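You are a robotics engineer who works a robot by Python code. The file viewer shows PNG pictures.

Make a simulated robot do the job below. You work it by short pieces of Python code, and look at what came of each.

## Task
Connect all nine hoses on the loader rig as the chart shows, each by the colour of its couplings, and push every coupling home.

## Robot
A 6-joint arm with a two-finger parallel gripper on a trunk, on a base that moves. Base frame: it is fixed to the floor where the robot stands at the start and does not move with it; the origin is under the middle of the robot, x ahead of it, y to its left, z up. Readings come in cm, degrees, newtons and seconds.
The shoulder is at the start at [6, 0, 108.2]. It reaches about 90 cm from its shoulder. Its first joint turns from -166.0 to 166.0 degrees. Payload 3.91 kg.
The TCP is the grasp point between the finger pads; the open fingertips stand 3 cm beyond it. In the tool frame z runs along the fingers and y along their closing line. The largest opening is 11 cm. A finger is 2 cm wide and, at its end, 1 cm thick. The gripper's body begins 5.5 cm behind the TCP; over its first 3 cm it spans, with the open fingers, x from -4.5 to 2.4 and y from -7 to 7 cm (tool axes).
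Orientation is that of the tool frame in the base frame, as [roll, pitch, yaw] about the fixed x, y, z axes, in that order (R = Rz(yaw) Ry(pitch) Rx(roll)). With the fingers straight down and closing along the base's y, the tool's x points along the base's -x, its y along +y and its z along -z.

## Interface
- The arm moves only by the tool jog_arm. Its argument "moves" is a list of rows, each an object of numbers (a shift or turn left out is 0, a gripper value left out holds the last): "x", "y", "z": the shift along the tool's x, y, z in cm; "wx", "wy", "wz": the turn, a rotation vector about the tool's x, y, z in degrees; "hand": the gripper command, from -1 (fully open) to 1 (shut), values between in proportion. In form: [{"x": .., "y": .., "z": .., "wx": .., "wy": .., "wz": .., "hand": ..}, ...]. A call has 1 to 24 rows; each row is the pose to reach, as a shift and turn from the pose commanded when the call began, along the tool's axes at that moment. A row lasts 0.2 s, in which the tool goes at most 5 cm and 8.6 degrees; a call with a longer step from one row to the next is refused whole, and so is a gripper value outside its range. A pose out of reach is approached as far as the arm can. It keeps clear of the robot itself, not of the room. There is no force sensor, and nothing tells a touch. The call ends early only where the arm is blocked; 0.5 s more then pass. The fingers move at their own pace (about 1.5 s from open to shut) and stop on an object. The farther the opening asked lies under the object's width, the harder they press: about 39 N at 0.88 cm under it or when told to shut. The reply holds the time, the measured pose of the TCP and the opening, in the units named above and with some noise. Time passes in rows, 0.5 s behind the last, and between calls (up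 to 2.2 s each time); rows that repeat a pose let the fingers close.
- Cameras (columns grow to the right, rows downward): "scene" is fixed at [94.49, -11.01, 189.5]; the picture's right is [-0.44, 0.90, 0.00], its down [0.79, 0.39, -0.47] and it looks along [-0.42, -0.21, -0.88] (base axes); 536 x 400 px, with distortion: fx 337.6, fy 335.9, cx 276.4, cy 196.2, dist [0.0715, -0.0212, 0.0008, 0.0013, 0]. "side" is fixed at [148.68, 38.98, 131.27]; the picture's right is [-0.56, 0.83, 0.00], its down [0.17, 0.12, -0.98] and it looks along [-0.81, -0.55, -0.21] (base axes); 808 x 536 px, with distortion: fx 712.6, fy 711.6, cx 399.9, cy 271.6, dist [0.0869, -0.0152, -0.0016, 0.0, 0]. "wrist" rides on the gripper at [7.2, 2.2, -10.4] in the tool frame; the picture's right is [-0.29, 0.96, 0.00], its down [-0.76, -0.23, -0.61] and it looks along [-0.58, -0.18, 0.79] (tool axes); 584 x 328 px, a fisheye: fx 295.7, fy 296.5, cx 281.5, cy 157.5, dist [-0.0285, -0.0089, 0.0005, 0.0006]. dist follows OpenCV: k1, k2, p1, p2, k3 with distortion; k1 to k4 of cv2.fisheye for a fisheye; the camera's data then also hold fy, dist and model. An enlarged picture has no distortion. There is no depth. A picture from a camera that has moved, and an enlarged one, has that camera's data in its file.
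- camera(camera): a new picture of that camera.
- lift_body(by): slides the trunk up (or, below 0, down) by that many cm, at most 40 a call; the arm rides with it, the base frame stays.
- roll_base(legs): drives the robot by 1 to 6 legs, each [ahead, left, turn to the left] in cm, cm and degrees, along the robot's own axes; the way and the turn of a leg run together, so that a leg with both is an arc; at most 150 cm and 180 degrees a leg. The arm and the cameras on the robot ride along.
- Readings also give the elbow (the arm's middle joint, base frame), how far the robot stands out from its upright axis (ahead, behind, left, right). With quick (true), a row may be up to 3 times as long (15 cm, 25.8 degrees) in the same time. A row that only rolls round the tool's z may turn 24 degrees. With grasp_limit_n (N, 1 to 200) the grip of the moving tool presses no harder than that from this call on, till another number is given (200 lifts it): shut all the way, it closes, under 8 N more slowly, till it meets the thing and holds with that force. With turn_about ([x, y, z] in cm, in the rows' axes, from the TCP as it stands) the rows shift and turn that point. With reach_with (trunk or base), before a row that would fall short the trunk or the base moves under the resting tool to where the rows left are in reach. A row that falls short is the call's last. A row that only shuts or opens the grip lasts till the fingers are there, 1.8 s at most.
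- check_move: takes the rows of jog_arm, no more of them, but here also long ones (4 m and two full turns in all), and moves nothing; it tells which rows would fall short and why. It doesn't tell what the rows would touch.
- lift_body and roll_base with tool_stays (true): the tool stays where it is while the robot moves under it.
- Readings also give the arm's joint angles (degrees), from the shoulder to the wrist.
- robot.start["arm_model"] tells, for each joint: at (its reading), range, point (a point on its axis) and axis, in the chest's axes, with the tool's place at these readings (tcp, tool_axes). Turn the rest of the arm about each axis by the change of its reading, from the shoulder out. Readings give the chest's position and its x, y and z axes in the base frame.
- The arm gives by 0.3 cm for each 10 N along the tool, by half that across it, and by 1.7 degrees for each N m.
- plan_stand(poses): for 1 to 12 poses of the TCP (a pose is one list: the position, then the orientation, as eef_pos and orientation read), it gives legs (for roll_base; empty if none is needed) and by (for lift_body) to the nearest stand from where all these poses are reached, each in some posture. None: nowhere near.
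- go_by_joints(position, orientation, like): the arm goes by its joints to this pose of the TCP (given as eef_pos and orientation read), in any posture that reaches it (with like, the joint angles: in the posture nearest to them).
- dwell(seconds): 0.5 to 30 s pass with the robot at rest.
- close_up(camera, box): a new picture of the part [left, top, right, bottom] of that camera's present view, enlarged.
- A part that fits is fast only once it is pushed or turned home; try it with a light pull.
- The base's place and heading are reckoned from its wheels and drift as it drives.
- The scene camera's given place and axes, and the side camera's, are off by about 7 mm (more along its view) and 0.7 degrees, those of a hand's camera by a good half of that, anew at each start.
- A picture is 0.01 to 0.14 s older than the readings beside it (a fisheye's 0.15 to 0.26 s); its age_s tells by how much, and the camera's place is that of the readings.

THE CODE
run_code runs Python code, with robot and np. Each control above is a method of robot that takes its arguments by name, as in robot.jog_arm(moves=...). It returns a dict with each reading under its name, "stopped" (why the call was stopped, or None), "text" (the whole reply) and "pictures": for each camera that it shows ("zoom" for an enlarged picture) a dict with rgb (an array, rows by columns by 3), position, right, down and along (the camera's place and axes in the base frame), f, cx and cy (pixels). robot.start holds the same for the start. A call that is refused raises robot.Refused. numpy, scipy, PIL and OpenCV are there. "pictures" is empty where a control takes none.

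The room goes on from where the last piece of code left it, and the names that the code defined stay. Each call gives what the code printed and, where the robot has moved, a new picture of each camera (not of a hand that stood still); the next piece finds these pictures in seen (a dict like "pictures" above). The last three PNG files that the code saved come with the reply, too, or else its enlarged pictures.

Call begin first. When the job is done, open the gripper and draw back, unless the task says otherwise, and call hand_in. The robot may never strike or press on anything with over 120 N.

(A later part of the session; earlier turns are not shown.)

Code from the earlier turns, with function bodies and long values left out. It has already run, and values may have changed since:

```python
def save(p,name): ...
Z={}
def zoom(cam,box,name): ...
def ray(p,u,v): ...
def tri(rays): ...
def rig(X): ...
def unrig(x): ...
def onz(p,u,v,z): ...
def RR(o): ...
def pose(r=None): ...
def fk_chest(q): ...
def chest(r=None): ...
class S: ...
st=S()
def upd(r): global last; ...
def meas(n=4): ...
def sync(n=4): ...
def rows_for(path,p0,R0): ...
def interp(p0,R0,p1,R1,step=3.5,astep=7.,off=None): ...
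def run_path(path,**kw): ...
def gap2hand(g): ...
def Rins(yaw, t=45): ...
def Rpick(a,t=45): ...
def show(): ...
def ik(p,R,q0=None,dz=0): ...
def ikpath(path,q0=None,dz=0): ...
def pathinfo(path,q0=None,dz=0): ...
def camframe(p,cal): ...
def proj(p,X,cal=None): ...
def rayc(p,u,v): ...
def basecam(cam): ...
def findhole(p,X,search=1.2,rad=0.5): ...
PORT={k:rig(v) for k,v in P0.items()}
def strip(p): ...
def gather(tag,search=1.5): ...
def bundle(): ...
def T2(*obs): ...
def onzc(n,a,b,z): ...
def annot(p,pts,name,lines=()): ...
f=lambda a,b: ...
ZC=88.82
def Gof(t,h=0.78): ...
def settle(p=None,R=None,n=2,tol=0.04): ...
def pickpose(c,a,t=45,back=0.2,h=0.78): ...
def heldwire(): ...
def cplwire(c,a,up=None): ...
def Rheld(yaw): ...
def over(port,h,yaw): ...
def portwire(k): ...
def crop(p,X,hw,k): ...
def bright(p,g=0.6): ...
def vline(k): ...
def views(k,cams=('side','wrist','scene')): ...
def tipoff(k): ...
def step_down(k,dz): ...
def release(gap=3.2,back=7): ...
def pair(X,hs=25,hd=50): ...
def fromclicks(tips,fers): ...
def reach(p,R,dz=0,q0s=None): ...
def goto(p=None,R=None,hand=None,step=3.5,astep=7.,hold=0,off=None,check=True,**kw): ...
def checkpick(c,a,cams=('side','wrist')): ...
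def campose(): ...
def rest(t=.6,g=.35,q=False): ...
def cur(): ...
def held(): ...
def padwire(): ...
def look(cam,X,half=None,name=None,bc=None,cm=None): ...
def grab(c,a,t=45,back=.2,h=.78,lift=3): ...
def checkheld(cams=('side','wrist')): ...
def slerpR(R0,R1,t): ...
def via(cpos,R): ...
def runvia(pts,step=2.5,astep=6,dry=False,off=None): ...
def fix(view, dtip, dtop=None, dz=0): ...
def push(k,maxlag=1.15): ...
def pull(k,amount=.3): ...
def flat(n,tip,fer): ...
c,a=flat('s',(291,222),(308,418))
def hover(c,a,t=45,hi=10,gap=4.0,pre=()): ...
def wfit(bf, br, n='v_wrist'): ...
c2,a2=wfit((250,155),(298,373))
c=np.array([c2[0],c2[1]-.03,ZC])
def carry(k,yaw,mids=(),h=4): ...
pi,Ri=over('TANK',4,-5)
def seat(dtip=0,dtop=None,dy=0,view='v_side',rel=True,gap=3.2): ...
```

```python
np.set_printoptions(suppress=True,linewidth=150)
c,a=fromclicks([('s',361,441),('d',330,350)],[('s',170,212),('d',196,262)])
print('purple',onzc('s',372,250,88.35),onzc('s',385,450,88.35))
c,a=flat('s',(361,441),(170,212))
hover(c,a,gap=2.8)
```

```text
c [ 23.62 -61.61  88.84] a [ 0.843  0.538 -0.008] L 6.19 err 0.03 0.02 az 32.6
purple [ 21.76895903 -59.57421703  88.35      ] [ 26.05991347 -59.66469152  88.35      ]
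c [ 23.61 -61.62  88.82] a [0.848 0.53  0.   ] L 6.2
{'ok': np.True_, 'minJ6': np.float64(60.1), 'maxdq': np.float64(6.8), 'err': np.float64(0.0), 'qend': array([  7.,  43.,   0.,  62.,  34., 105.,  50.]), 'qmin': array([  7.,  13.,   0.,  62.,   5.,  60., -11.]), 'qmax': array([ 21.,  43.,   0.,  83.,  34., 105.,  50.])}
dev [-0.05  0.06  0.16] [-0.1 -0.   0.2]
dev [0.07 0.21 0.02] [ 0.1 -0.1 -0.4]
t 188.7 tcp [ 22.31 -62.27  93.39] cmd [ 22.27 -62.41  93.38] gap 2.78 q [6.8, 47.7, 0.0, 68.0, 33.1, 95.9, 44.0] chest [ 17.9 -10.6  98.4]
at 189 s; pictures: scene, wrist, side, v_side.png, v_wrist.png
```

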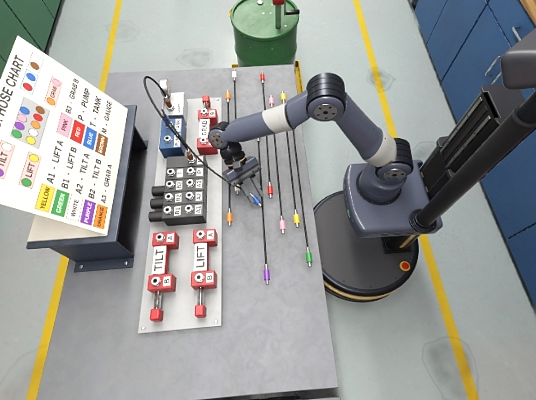

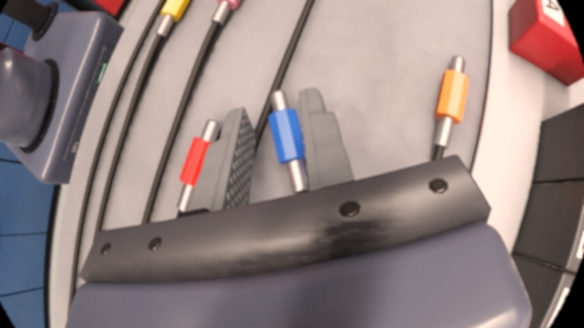

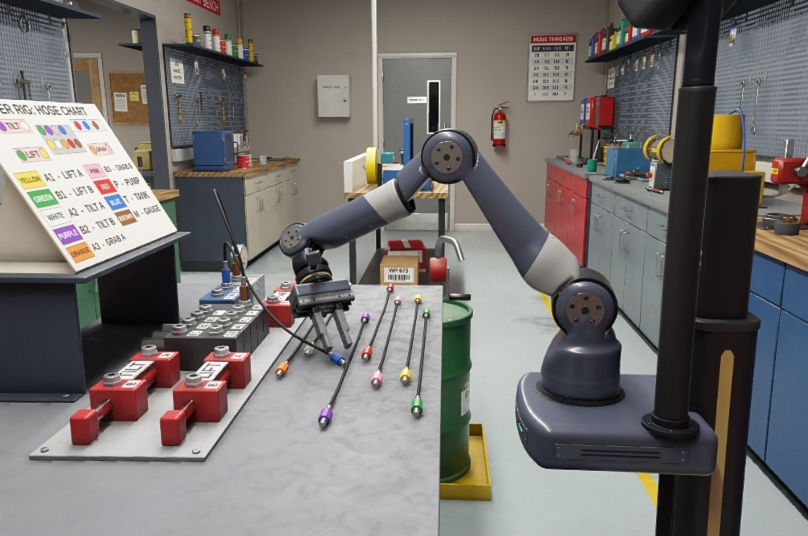

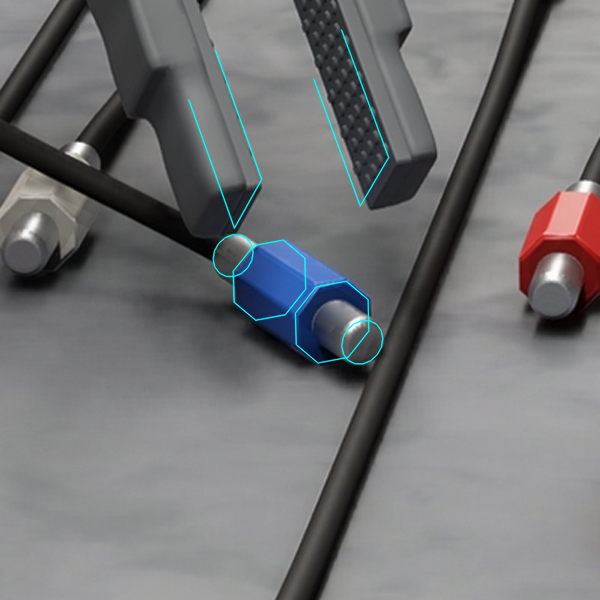

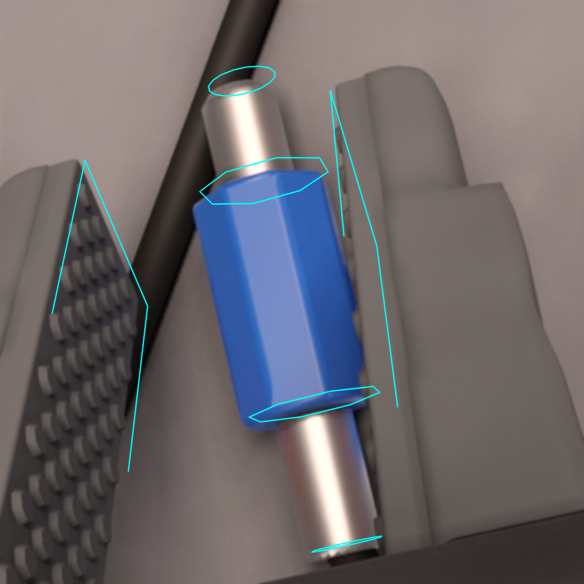

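```python
c=c-0.17*a; l=np.array([-a[1],a[0],0]); c=c+0.05*l
grab(c-0.3*l,a,back=.4)
carry('T',-40,[([23,-63,97],.2),([20,-76,104],.8)]); views('T')
```

```text
dev [ 0.01 -0.12  0.04] [ 0.1 -0.   0.3]
dev [-0.07 -0.08  0.01] [ 0.1 -0.1 -0.6]
dev [-0.01 -0.13 -0.1 ] [ 0.1 -0.1 -0.6]
t 195.2 tcp [ 22.06 -63.06  93.78] cmd [ 22.07 -62.98  93.85] gap 1.55 q [6.9, 48.5, 0.0, 65.4, 33.1, 97.5, 44.9] chest [ 17.9 -10.6  98.4]
in hand [-0.17  0.    2.75] [0.706 0.    0.708]
{'ok': np.True_, 'minJ6': np.float64(59.3), 'maxdq': np.float64(5.2), 'err': np.float64(0.0), 'qend': array([ -8.,  50.,   0.,  42., -37.,  59.,  58.]), 'qmin': array([-12.,  35.,   0.,  42., -37.,  59.,  45.]), 'qmax': array([ 6., 50.,  0., 66., 31., 96., 59.])}
dev [ 0.14 -0.28  0.07] [-0.2  0.3  0.3]
dev [ 0.11 -0.03  0.06] [-0.1  0.1 -0.1]
dev [0.14 0.13 0.16] [ 0.   0.2 -0.3]
t 203.1 tcp [ 15.44 -86.71 101.87] cmd [ 15.35 -86.8  101.77] gap 1.55 q [-8.2, 51.0, 0.0, 46.2, -39.0, 55.3, 61.9] chest [ 17.8 -10.6  98.5]
[0.03 0.05 0.66]
at 203 s; pictures: scene, wrist, side, v_side.png, v_wrist.png, v_scene.png
```

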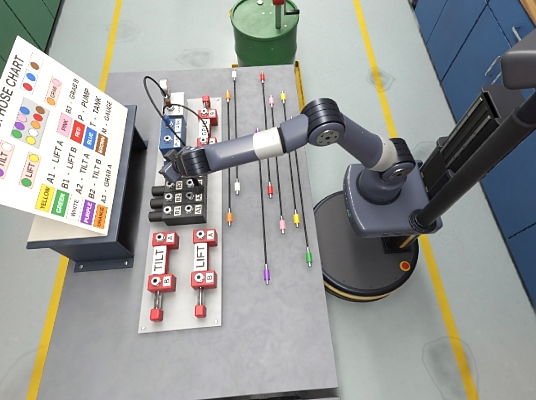

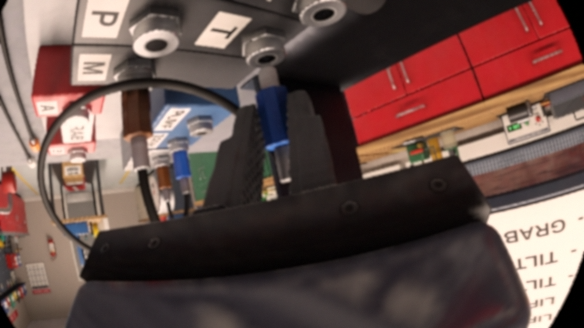

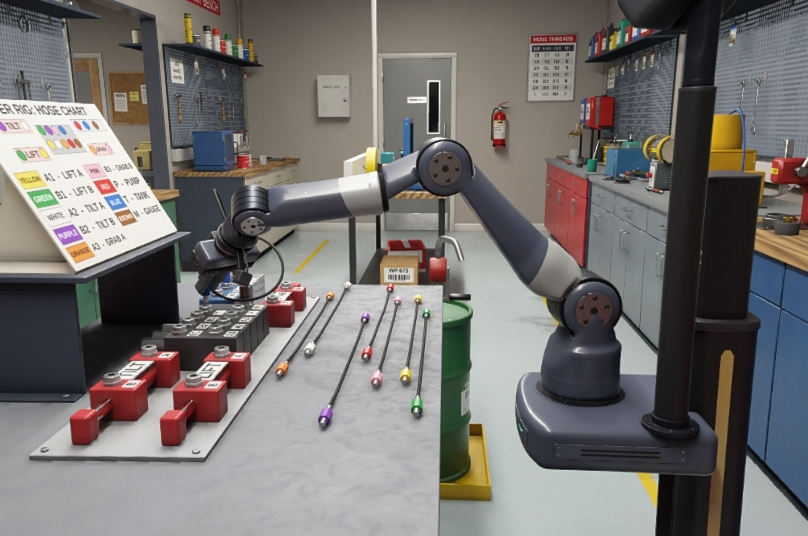

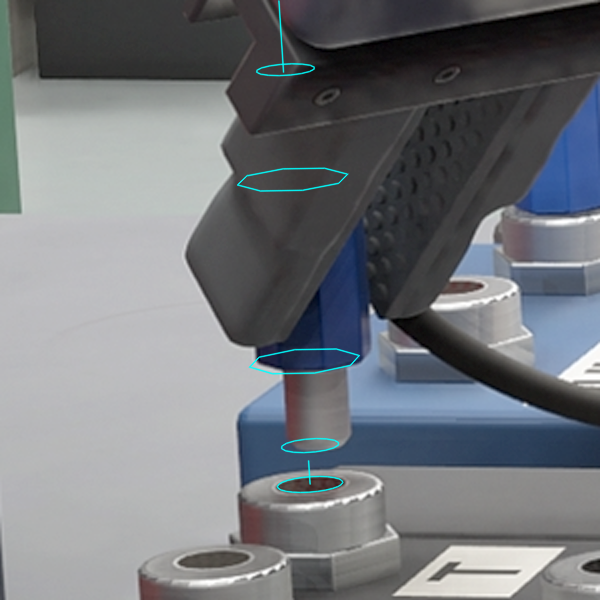

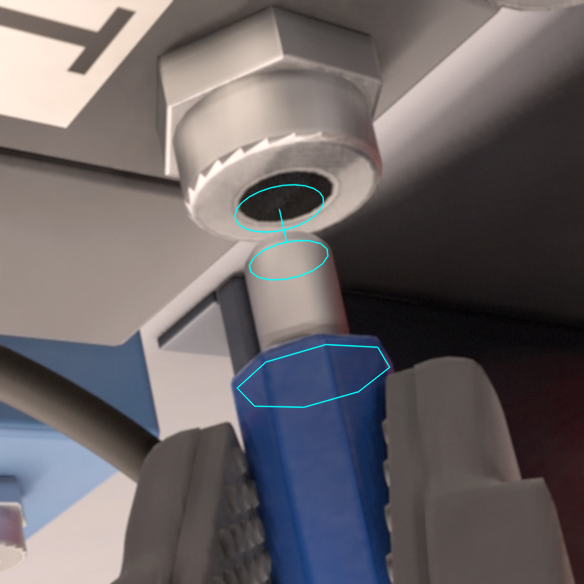

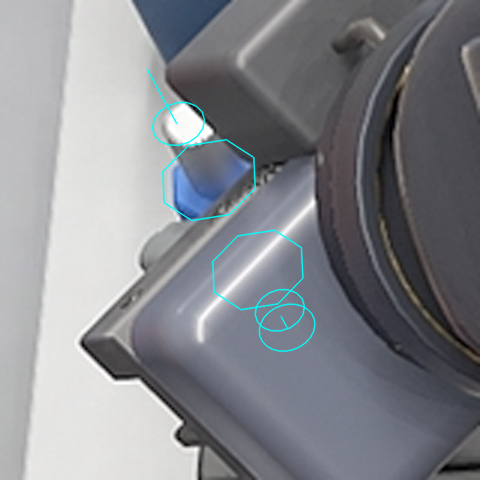

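```python
look('side',[8,-84,104],half=90,name='d'); look('scene',[5,-86,104],half=60,name='s')
p=robot.close_up(camera='wrist',box=[0,20,320,320])['pictures']['zoom']; p['cam']='wrist'; save(bright(p,.6),'w.png')
```

```text
at 203 s; pictures: d.png, s.png, w.png
```

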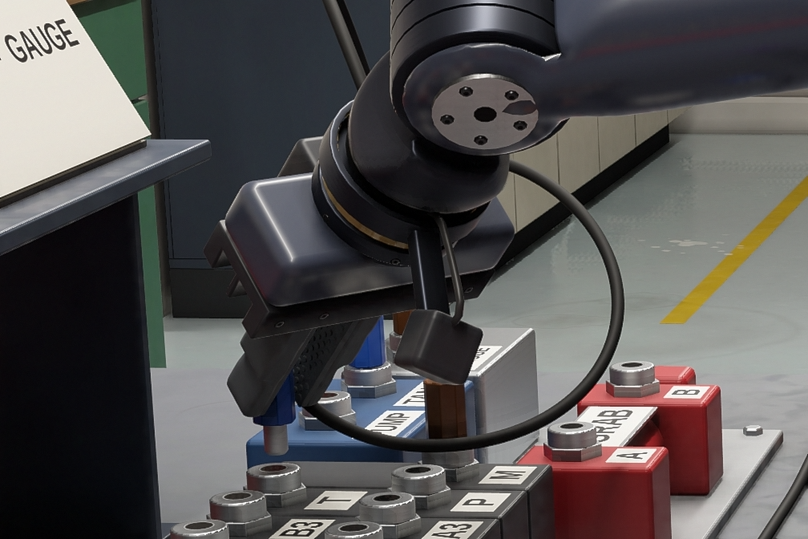

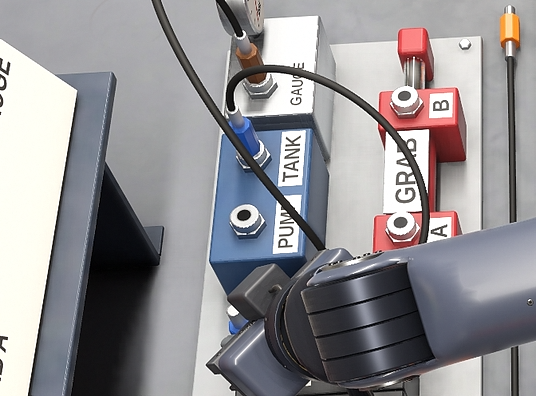

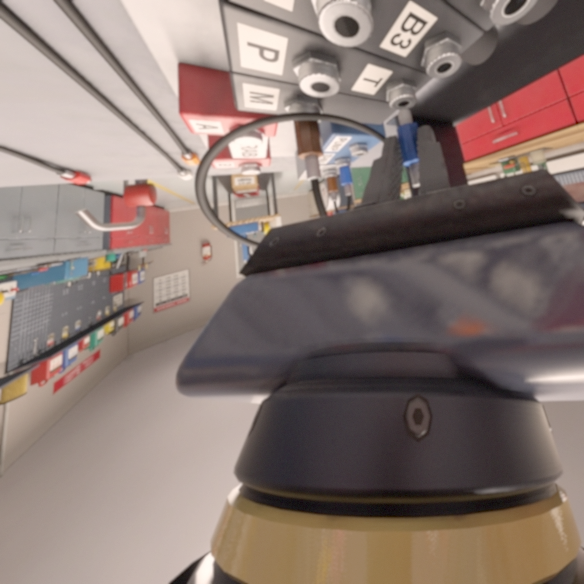

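```python
R_=st.R.copy()
runvia([via([15,-87,105],R_),via([22,-80,107],R_),via([30,-74,106],R_)],step=2); rest(1.0)
look('side',[10,-80,106],half=110,name='d'); look('scene',[10,-82,106],half=70,name='s')
```

```text
{'ok': np.True_, 'minJ6': np.float64(57.2), 'maxdq': np.float64(2.8), 'err': np.float64(0.0), 'qend': array([-29.,  34.,   0.,  65., -45.,  68.,  80.]), 'qmin': array([-29.,  34.,   0.,  44., -45.,  57.,  59.]), 'qmax': array([ -9.,  50.,   0.,  65., -37.,  68.,  80.])}
dev [-0.01  0.14 -0.02] [ 0.3 -0.   0.2]
at 208 s; pictures: scene, wrist, side, d.png, s.png
```

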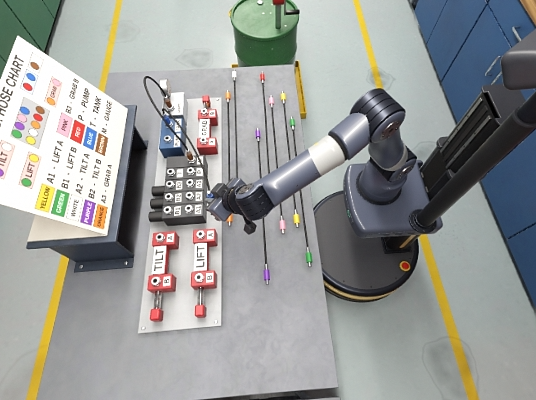

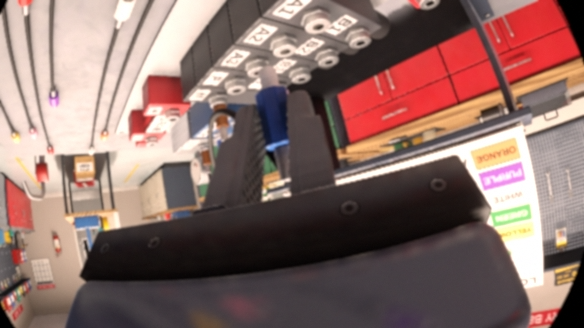

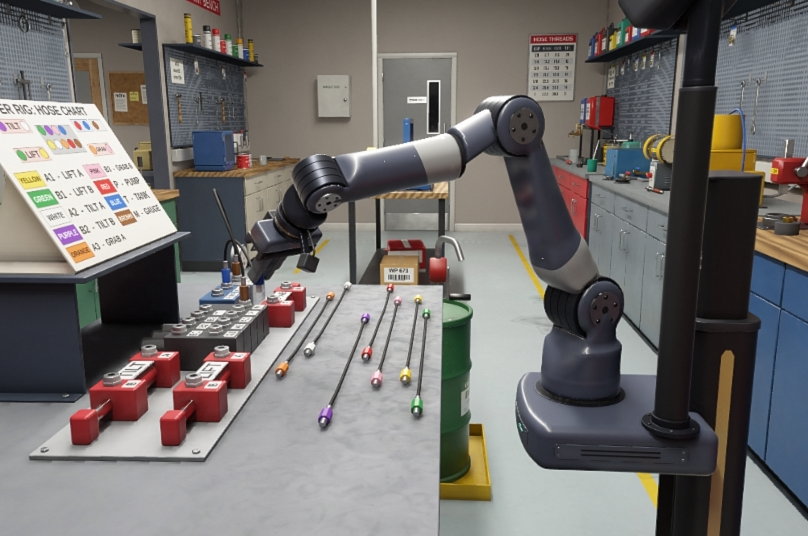

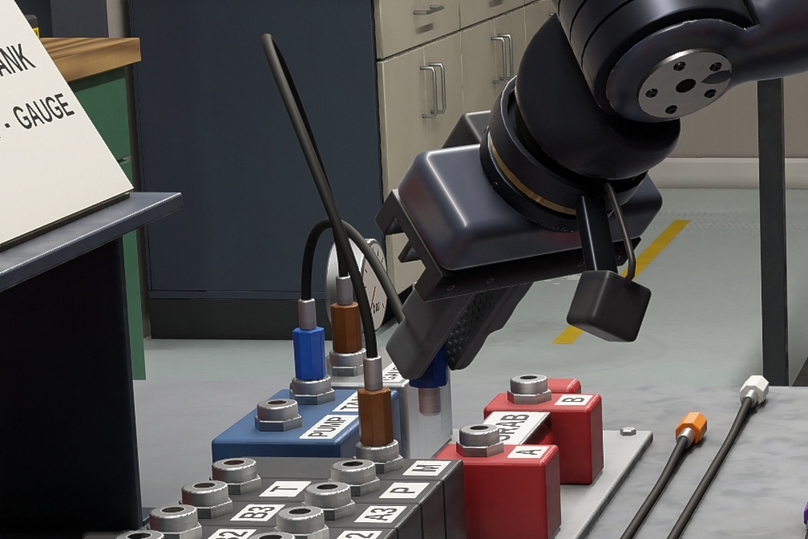

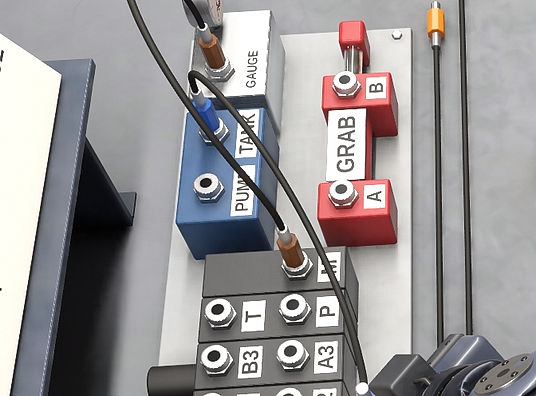

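```python
p=look('wrist',held()[0]-3*held()[1],half=60); save(bright(p,.6),'w.png')
runvia([via([30,-72,106],Rheld(5))],step=2,off=st.c); rest(1.0)
look('side',held()[0]+[0,0,2],half=67,name='d'); look('scene',held()[0]+[-6,0,2],half=50,name='s')
```

```text
{'ok': np.True_, 'minJ6': np.float64(31.4), 'maxdq': np.float64(12.9), 'err': np.float64(0.0), 'qend': array([-17.,  19.,   0.,  86., -15.,  31.,  20.]), 'qmin': array([-28.,  19.,   0.,  69., -44.,  31.,  20.]), 'qmax': array([-17.,  31.,   0.,  86., -15.,  63.,  76.])}
dev [-0.21  0.11  0.06] [-0.1 -0.1 -0.1]
at 211 s; pictures: scene, wrist, side, w.png, d.png, s.png
```

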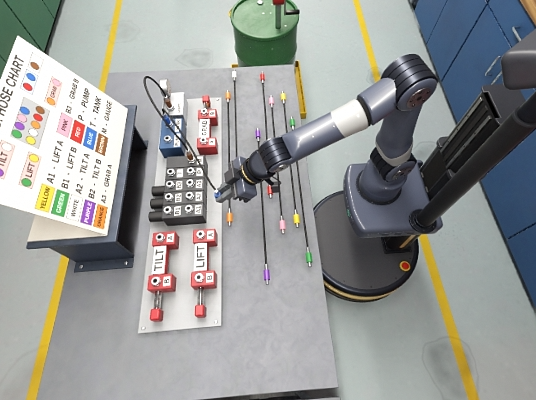

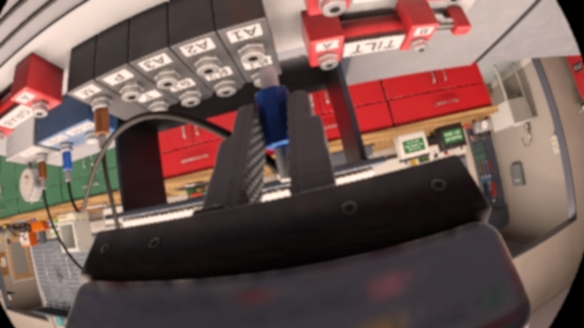

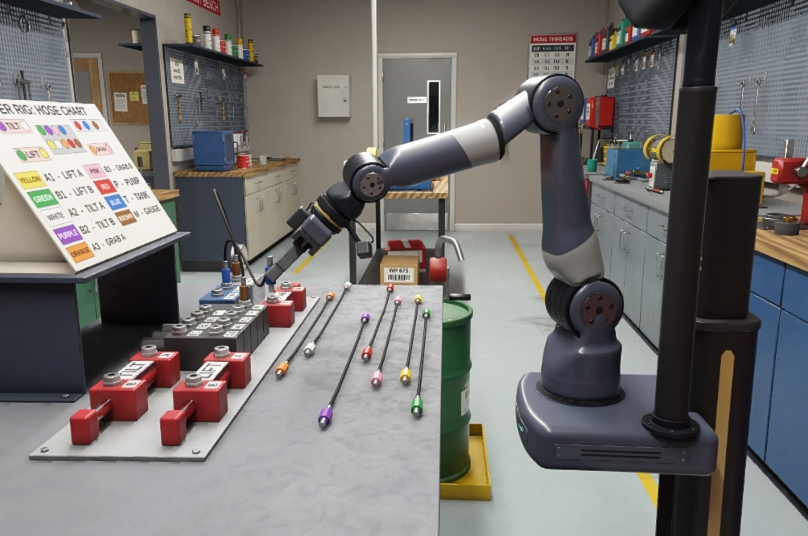

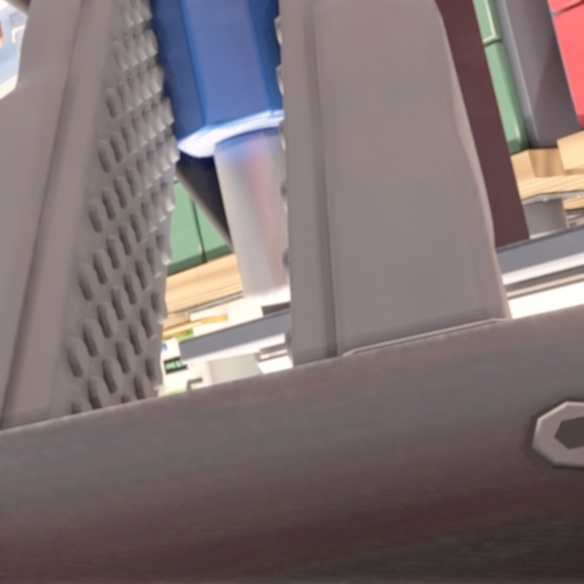

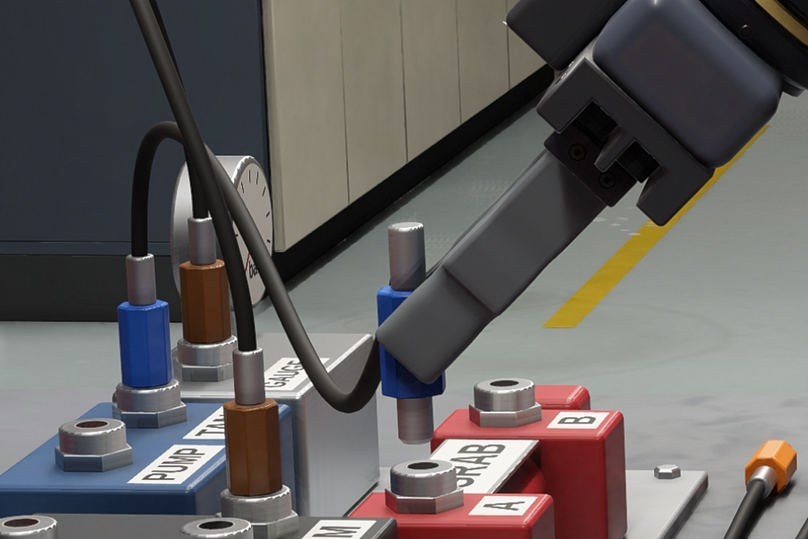

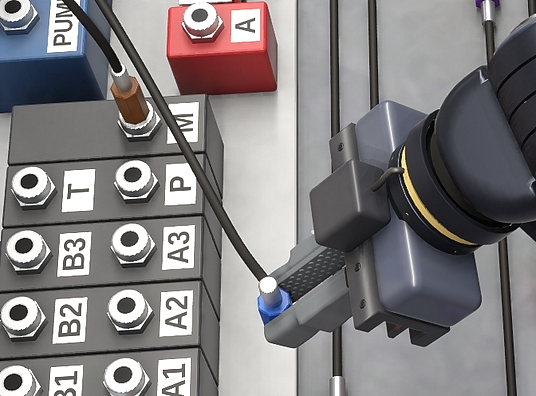

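```python
runvia([via([27,-75,115],Rheld(-10)),via([21,-80,122],Rheld(-25))],step=2,off=st.c); rest(1.0)
look('side',[10,-84,112],half=110,name='d'); look('scene',[10,-84,112],half=70,name='s')
```

```text
{'ok': np.True_, 'minJ6': np.float64(35.3), 'maxdq': np.float64(5.6), 'err': np.float64(0.0), 'qend': array([-14.,  32.,   0.,  40., -27.,  71.,  37.]), 'qmin': array([-18.,  19.,   0.,  40., -27.,  35.,  24.]), 'qmax': array([-14.,  32.,   0.,  83., -17.,  71.,  37.])}
dev [ 0.14  0.33 -0.18] [ 0. -0. -0.]
at 215 s; pictures: scene, wrist, side, d.png, s.png
```

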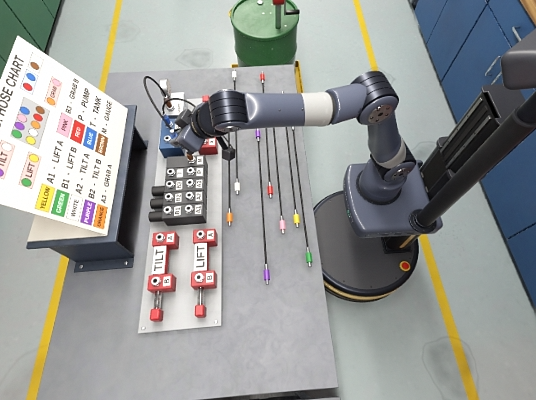

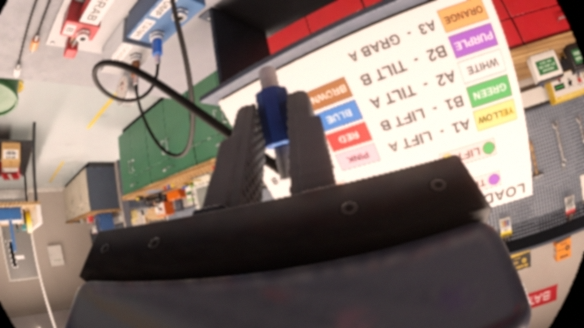

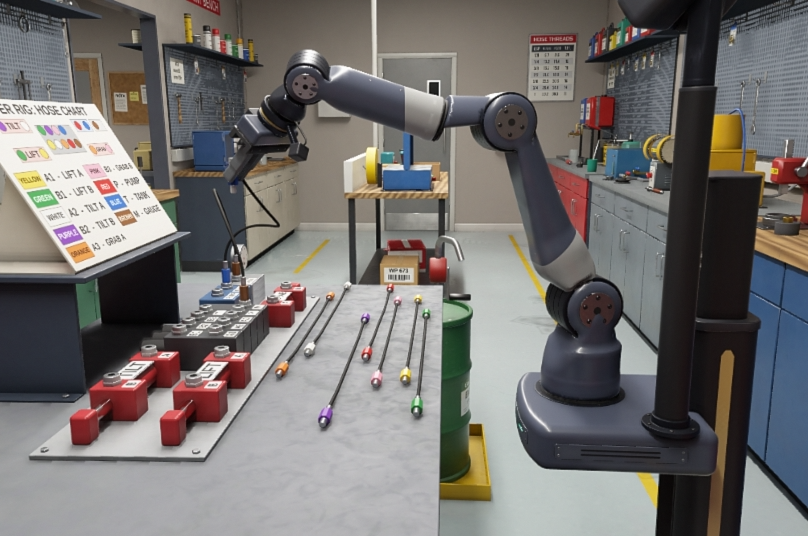

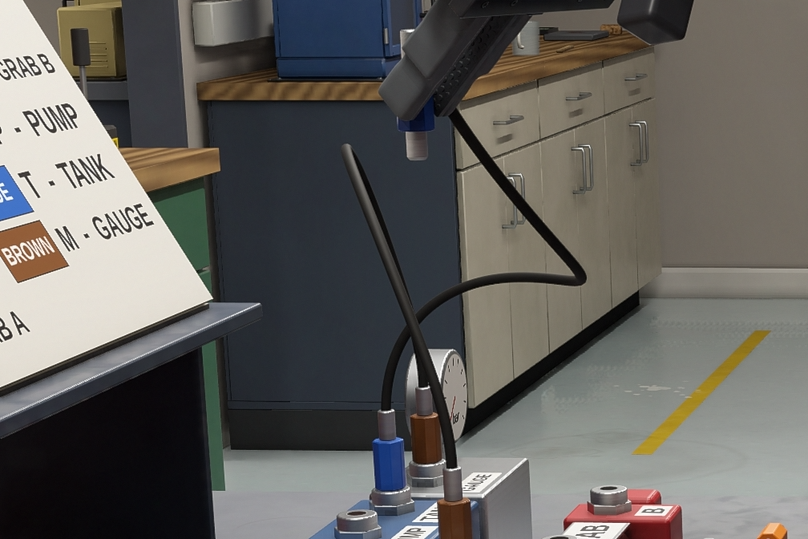

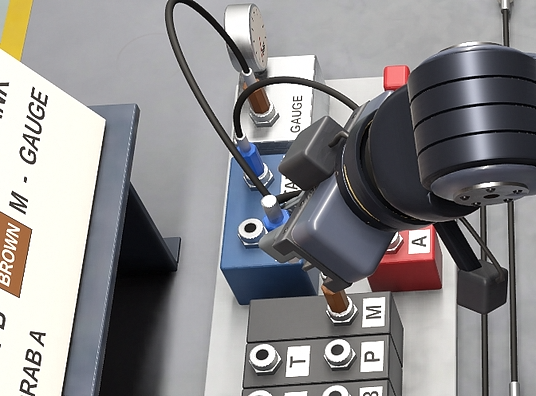

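```python
runvia([via([21,-77,119],Rheld(-50)),via([21,-75,115],Rheld(-80))],step=2,off=st.c); rest(1.5)
look('side',[10,-82,112],half=110,name='d'); look('scene',[10,-82,112],half=70,name='s')
```

```text
{'ok': np.True_, 'minJ6': np.float64(73.4), 'maxdq': np.float64(5.6), 'err': np.float64(0.0), 'qend': array([-21.,  50.,   0.,  22., -47., 109.,  84.]), 'qmin': array([-21.,  32.,   0.,  22., -47.,  73.,  44.]), 'qmax': array([-15.,  50.,   0.,  41., -31., 109.,  84.])}
dev [-0.22 -0.06 -0.02] [-0.2 -0.1  0.4]
at 219 s; pictures: scene, wrist, side, d.png, s.png
```

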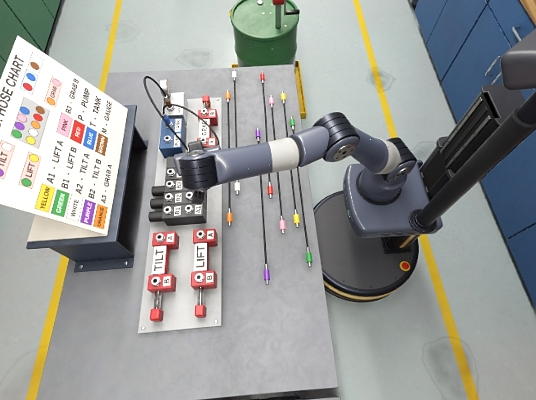

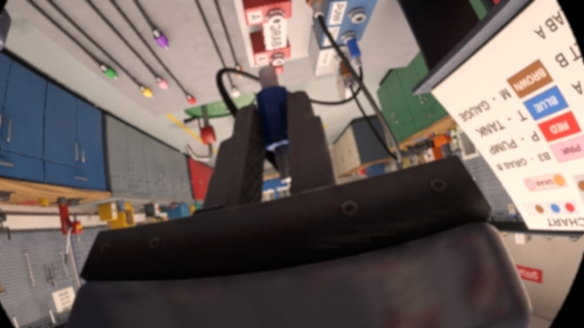

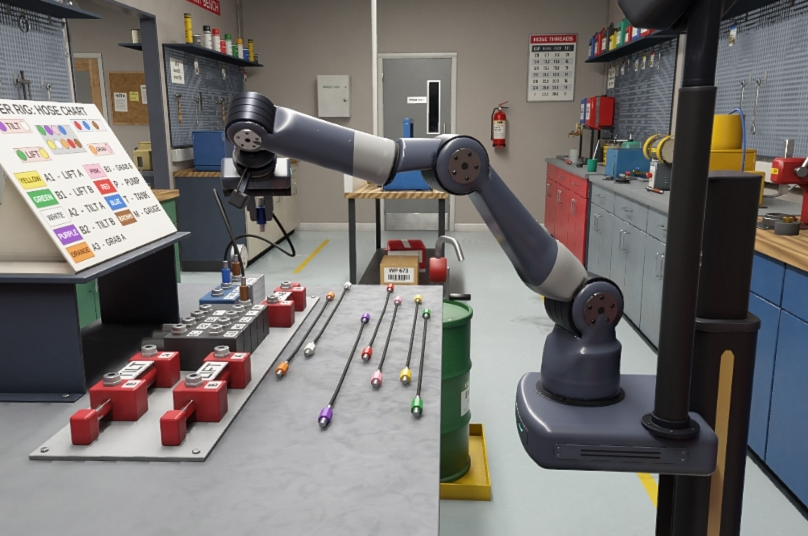

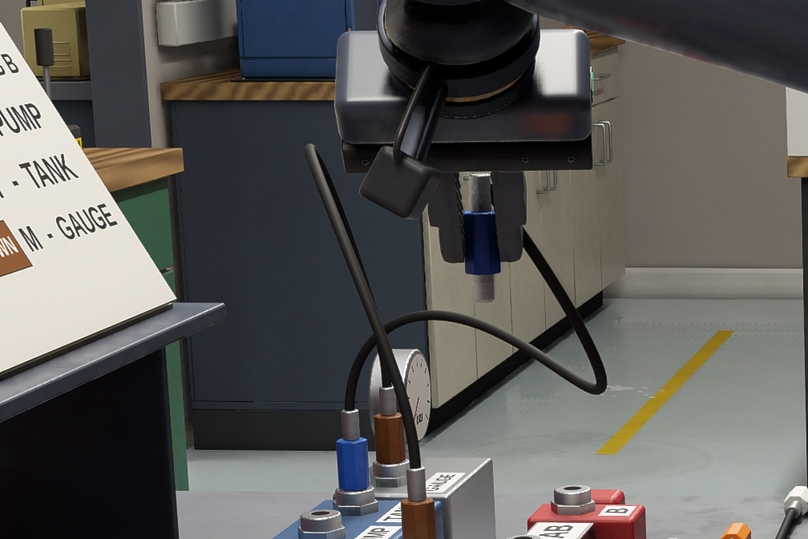

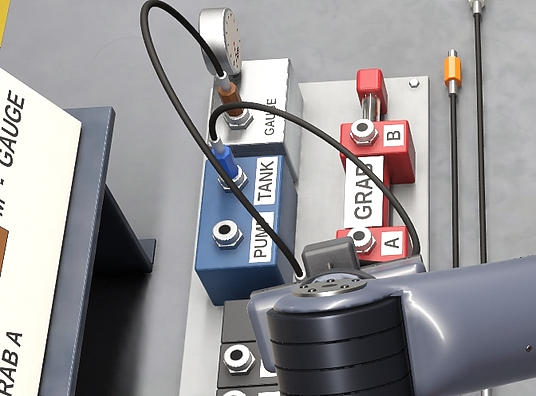

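```python
runvia([via([14,-81,114],Rheld(-62)),via([13,-85,110],Rheld(-52))],step=1.5,off=st.c); rest(2)
look('side',[8,-82,110],half=110,name='d'); look('scene',[8,-82,110],half=70,name='s')
```

```text
{'ok': np.True_, 'minJ6': np.float64(75.2), 'maxdq': np.float64(3.6), 'err': np.float64(0.0), 'qend': array([-10.,  48.,   0.,  34., -39.,  75.,  63.]), 'qmin': array([-20.,  46.,   0.,  25., -47.,  75.,  63.]), 'qmax': array([-10.,  49.,   0.,  34., -39., 105.,  82.])}
dev [-0.08 -0.02  0.07] [-0.3  0.1 -0.4]
at 224 s; pictures: scene, wrist, side, d.png, s.png
```

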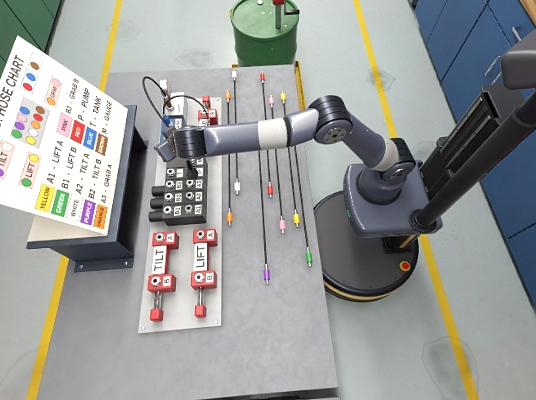

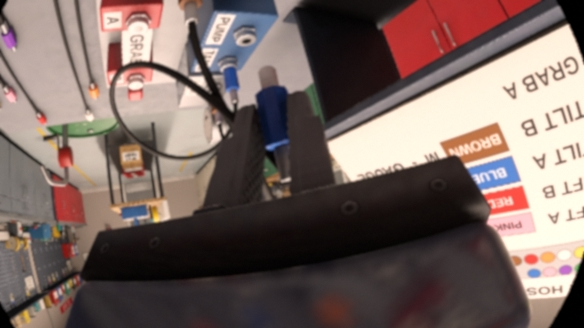

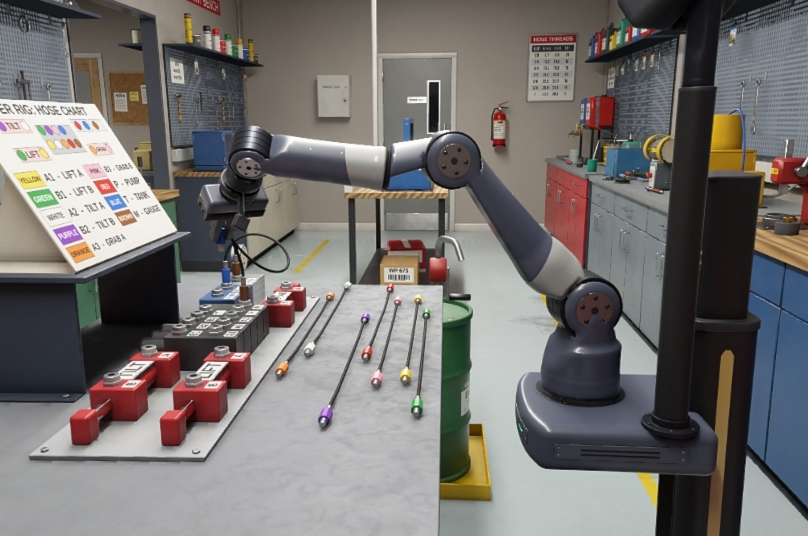

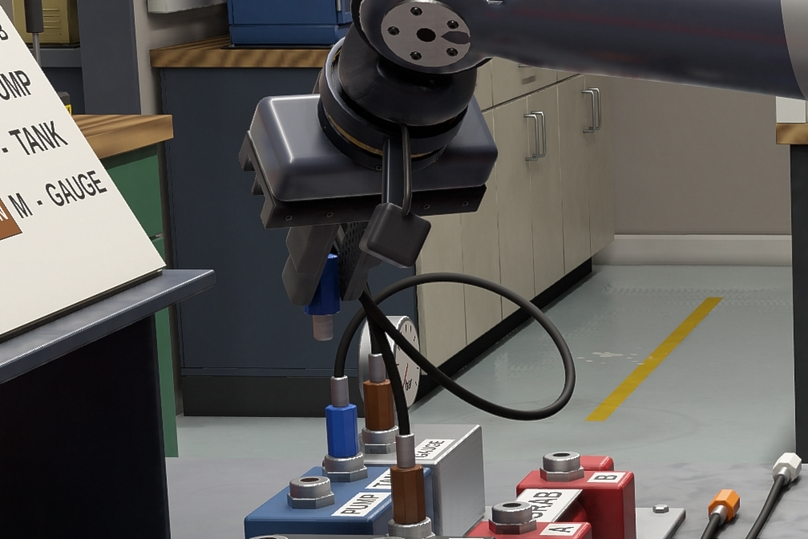

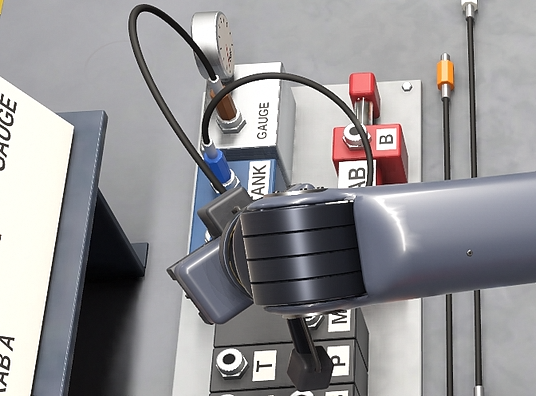

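```python
from scipy.optimize import minimize
NS=20; LH=46.8; DS=LH/NS
def rod(X0,A,tA,Bp=None,tB=None,ell=14.,kB=0.,floor=True,it=400):
    # nodes 1..NS ; A fixed with tangent tA ; end at Bp (pinned, or with spring kB toward tB)
    def E(x):
        X=np.vstack([A,x.reshape(-1,3)]); d=np.diff(X,axis=0); l=np.linalg.norm(d,axis=1); t=d/l[:,None]
        gt=np.zeros_like(t); e=0
        dt=t[1:]-t[:-1]; e+=.5*(dt**2).sum()/DS; gt[1:]+=dt/DS; gt[:-1]-=dt/DS
        e+=((t[0]-tA)**2).sum()/DS; gt[0]+=2*(t[0]-tA)/DS
        if kB: e+=kB*((t[-1]-tB)**2).sum()/DS; gt[-1]+=2*kB*(t[-1]-tB)/DS
        gd=(gt-t*(gt*t).sum(1)[:,None])/l[:,None]
        ks=2.; e+=.5*ks*((l-DS)**2).sum(); gd+=ks*(l-DS)[:,None]*t
        g=np.zeros_like(X); g[1:]+=gd; g[:-1]-=gd
        w=DS/ell**3; e+=w*(X[:,2]-100).sum(); g[:,2]+=w
        if floor:
            zf=np.where((X[:,1]<-76)&(X[:,1]>-92),95.,88.3); pen=np.maximum(0,zf-X[:,2]); e+=.5*.02*(pen**2).sum(); g[:,2]-=.02*pen
        if Bp is not None: e+=.5*1.*((X[-1]-Bp)**2).sum(); g[-1]+=1.*(X[-1]-Bp)
        return e,g[1:].ravel()
    s=minimize(E,X0[1:].ravel(),jac=True,method='L-BFGS-B',options=dict(maxiter=it*10,maxfun=it*20,ftol=1e-13,gtol=1e-7))
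    return np.vstack([A,s.x.reshape(-1,3)]),s.fun
def resample(P):
    P=np.array(P,float); s=np.r_[0,np.cumsum(np.linalg.norm(np.diff(P,axis=0),axis=1))]; q=np.linspace(0,s[-1],NS+1)
    return np.stack([np.interp(q,s,P[:,i]) for i in range(3)],1)
UP=np.array([0,0,1.]); A=PORT['TANK']+[0,0,4.8]; Bp=held()[0]-3.3*held()[1]
X0=resample([A,A+[0,2,7],[-4,-78,108],[0,-72,102],[6,-76,102],Bp]); L=[]
for ell in (11,14,17):
    X,e=rod(X0,A,UP,Bp,ell=ell); L.append(X); print(ell,X[::4].round(0).tolist())
annot(Z['d'],[],'d',L); annot(Z['s'],[],'s',L)
```

```text
11 [[-6.0, -90.0, 101.0], [-5.0, -83.0, 106.0], [-1.0, -77.0, 101.0], [8.0, -77.0, 99.0], [13.0, -81.0, 105.0], [13.0, -85.0, 113.0]]
14 [[-6.0, -90.0, 101.0], [-7.0, -85.0, 108.0], [-5.0, -76.0, 109.0], [3.0, -72.0, 107.0], [10.0, -77.0, 109.0], [13.0, -85.0, 113.0]]
17 [[-6.0, -90.0, 101.0], [-8.0, -89.0, 110.0], [-8.0, -86.0, 119.0], [-1.0, -83.0, 124.0], [7.0, -83.0, 120.0], [13.0, -85.0, 113.0]]
at 224 s; pictures: d.png, s.png
```

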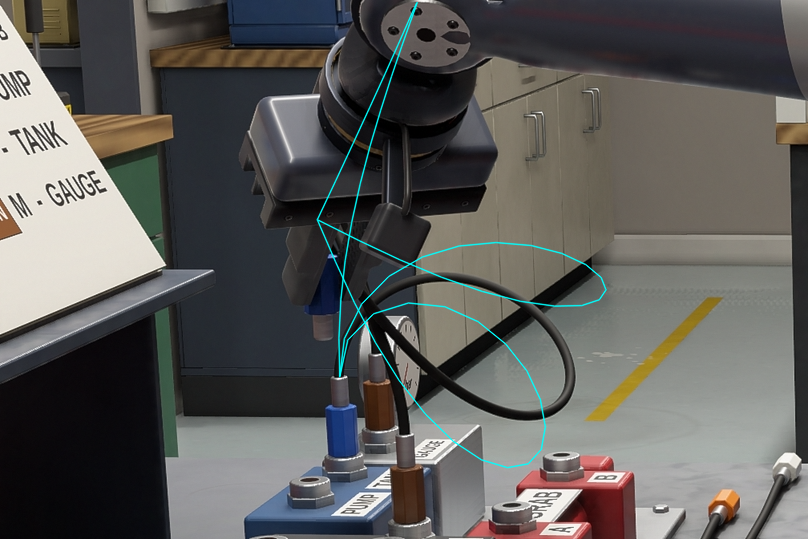

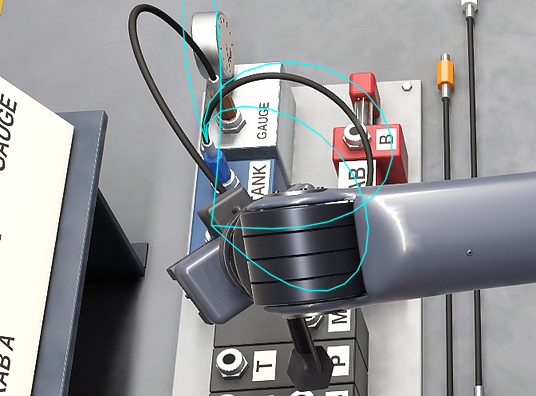

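```python
def arch0(A,Bp,lean):
    d=Bp-A; n=np.cross(UP,d/np.linalg.norm(d))*lean
    return resample([A,A+[0,0,8]+.3*n,A+.2*d+[0,0,16]+.8*n,A+.5*d+[0,0,18]+n,A+.8*d+[0,0,16]+.8*n,Bp+[0,0,8]+.3*n,Bp])
L=[]
for nm,(k1,k2) in {'brown':('M','GAUGE'),'blue':('TANK','T'),'yellow':('A1','LIFTA'),'pink':('B3','GRABB')}.items():
    A_=PORT[k1]+[0,0,4.8];B_=PORT[k2]+[0,0,4.8]
    for ell in (12.5,):
        for kB in (0,1):
            X,e=rod(arch0(A_,B_,3),A_,UP,B_,-UP,ell=ell,kB=kB); print(nm,ell,kB,X[::4].round(0).tolist())
            if nm=='brown': L.append(X)
annot(Z['s'],[],'s',L)
```

```text
brown 12.5 0 [[10.0, -82.0, 101.0], [10.0, -88.0, 107.0], [7.0, -96.0, 103.0], [1.0, -98.0, 97.0], [-8.0, -95.0, 96.0], [-14.0, -90.0, 101.0]]
brown 12.5 1 [[10.0, -82.0, 101.0], [8.0, -82.0, 110.0], [2.0, -84.0, 117.0], [-6.0, -87.0, 117.0], [-13.0, -89.0, 110.0], [-14.0, -90.0, 101.0]]
blue 12.5 0 [[-6.0, -90.0, 101.0], [-6.0, -83.0, 107.0], [-3.0, -76.0, 102.0], [3.0, -76.0, 96.0], [10.0, -82.0, 96.0], [14.0, -88.0, 101.0]]
blue 12.5 1 [[-6.0, -90.0, 101.0], [-6.0, -90.0, 111.0], [-1.0, -89.0, 118.0], [8.0, -89.0, 118.0], [14.0, -88.0, 110.0], [14.0, -88.0, 101.0]]
yellow 12.5 0 [[28.0, -82.0, 101.0], [23.0, -78.0, 106.0], [19.0, -73.0, 101.0], [23.0, -71.0, 93.0], [31.0, -75.0, 93.0], [36.0, -79.0, 100.0]]
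yellow 12.5 1 [[28.0, -82.0, 101.0], [27.0, -83.0, 110.0], [29.0, -82.0, 119.0], [37.0, -79.0, 118.0], [38.0, -78.0, 109.0], [36.0, -79.0, 100.0]]
pink 12.5 0 [[19.0, -89.0, 101.0], [13.0, -92.0, 107.0], [5.0, -95.0, 103.0], [-2.0, -92.0, 98.0], [-8.0, -86.0, 96.0], [-12.0, -78.0, 100.0]]
pink 12.5 1 [[19.0, -89.0, 101.0], [15.0, -87.0, 110.0], [8.0, -85.0, 114.0], [-1.0, -81.0, 113.0], [-9.0, -79.0, 109.0], [-12.0, -78.0, 100.0]]
at 224 s; pictures: s.png
```

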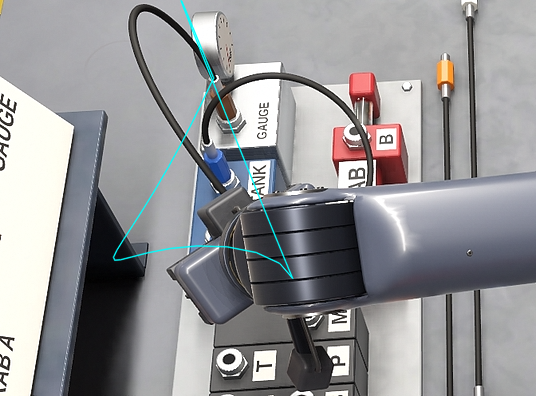

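```python
X=PORT['GAUGE']+[0,0,8]
p=crop(look('scene',X,half=45),X,150,2); Z['s']=p; annot(p,[],'s',[np.array([PORT['GAUGE']+[0,0,4.8],PORT['GAUGE']+[0,0,9]])])
p=crop(look('side',X,half=67),X,200,1.5); Z['d']=p; annot(p,[],'d',[np.array([PORT['GAUGE']+[0,0,4.8],PORT['GAUGE']+[0,0,9]]),np.array([PORT['M']+[0,0,4.8],PORT['M']+[0,0,9]])])
for nm,(k1,k2) in {'brown':('M','GAUGE'),'blue':('TANK','T')}.items():
    A_=PORT[k1]+[0,0,4.8];B_=PORT[k2]+[0,0,4.8]
    for ell in (12.5,13.5):
        for kB in (.03,.06,.12):
            X,e=rod(arch0(A_,B_,3),A_,UP,B_,-UP,ell=ell,kB=kB); print(nm,ell,kB,X[::4].round(0).tolist())
```

```text
brown 12.5 0.03 [[10.0, -82.0, 101.0], [10.0, -88.0, 107.0], [8.0, -96.0, 104.0], [1.0, -99.0, 99.0], [-8.0, -96.0, 98.0], [-14.0, -90.0, 101.0]]
brown 12.5 0.06 [[10.0, -82.0, 101.0], [10.0, -87.0, 108.0], [8.0, -96.0, 107.0], [1.0, -100.0, 103.0], [-8.0, -97.0, 101.0], [-14.0, -90.0, 101.0]]
brown 12.5 0.12 [[10.0, -82.0, 101.0], [9.0, -85.0, 110.0], [5.0, -92.0, 115.0], [-3.0, -96.0, 114.0], [-10.0, -94.0, 109.0], [-14.0, -90.0, 101.0]]
brown 13.5 0.03 [[10.0, -82.0, 101.0], [10.0, -87.0, 109.0], [7.0, -96.0, 109.0], [0.0, -100.0, 105.0], [-8.0, -97.0, 102.0], [-14.0, -90.0, 101.0]]
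brown 13.5 0.06 [[10.0, -82.0, 101.0], [9.0, -85.0, 110.0], [6.0, -92.0, 114.0], [-2.0, -97.0, 113.0], [-10.0, -95.0, 107.0], [-14.0, -90.0, 101.0]]
brown 13.5 0.12 [[10.0, -82.0, 101.0], [8.0, -82.0, 110.0], [2.0, -84.0, 117.0], [-6.0, -87.0, 117.0], [-12.0, -89.0, 110.0], [-14.0, -90.0, 101.0]]
blue 12.5 0.03 [[-6.0, -90.0, 101.0], [-6.0, -84.0, 107.0], [-3.0, -76.0, 104.0], [4.0, -75.0, 98.0], [10.0, -81.0, 97.0], [14.0, -88.0, 101.0]]
blue 12.5 0.06 [[-6.0, -90.0, 101.0], [-6.0, -84.0, 108.0], [-3.0, -76.0, 106.0], [4.0, -74.0, 101.0], [11.0, -80.0, 100.0], [14.0, -88.0, 101.0]]
blue 12.5 0.12 [[-6.0, -90.0, 101.0], [-6.0, -86.0, 110.0], [-2.0, -79.0, 113.0], [7.0, -77.0, 112.0], [13.0, -82.0, 107.0], [14.0, -88.0, 101.0]]
blue 13.5 0.03 [[-6.0, -90.0, 101.0], [-6.0, -85.0, 108.0], [-3.0, -76.0, 108.0], [4.0, -74.0, 103.0], [11.0, -80.0, 101.0], [14.0, -88.0, 101.0]]
blue 13.5 0.06 [[-6.0, -90.0, 101.0], [-6.0, -86.0, 109.0], [-2.0, -79.0, 113.0], [6.0, -76.0, 110.0], [12.0, -81.0, 106.0], [14.0, -88.0, 101.0]]
blue 13.5 0.12 [[-6.0, -90.0, 101.0], [-6.0, -90.0, 110.0], [-0.0, -89.0, 118.0], [9.0, -89.0, 118.0], [14.0, -88.0, 110.0], [14.0, -88.0, 101.0]]
at 224 s; pictures: s.png, d.png
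```

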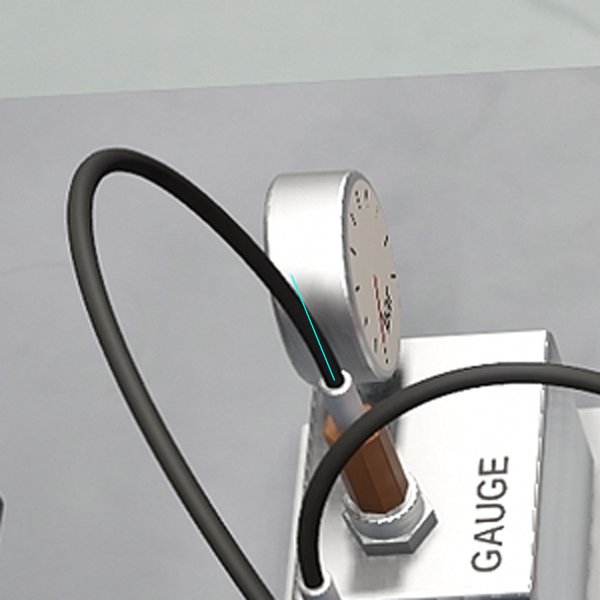

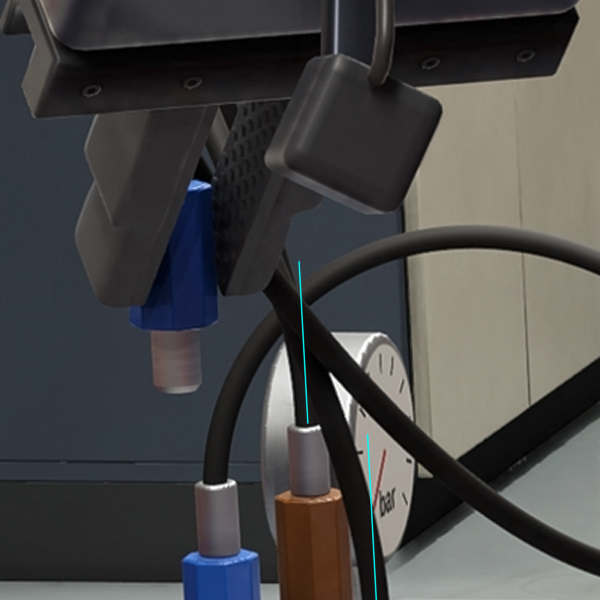

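```python
carry('T',-40,[],h=3.5); views('T')
```

```text
{'ok': np.True_, 'minJ6': np.float64(58.7), 'maxdq': np.float64(4.2), 'err': np.float64(0.0), 'qend': array([ -8.,  51.,   0.,  42., -37.,  59.,  58.]), 'qmin': array([ -9.,  49.,   0.,  37., -39.,  59.,  58.]), 'qmax': array([ -8.,  51.,   0.,  42., -37.,  71.,  62.])}
dev [-0.09 -0.11  0.24] [ 0.2  0.1 -0. ]
dev [-0.02  0.02 -0.05] [ 0.2  0.1 -0. ]
dev [-0.16 -0.16  0.02] [-0.2  0.2 -0.1]
t 229.2 tcp [ 15.14 -87.   101.73] cmd [ 15.25 -86.9  101.72] gap 1.55 q [-8.1, 51.5, 0.0, 45.7, -39.0, 55.1, 61.7] chest [ 17.8 -10.6  98.5]
[-0.07 -0.06  0.61]
at 229 s; pictures: scene, wrist, side, v_side.png, v_wrist.png, v_scene.png
```

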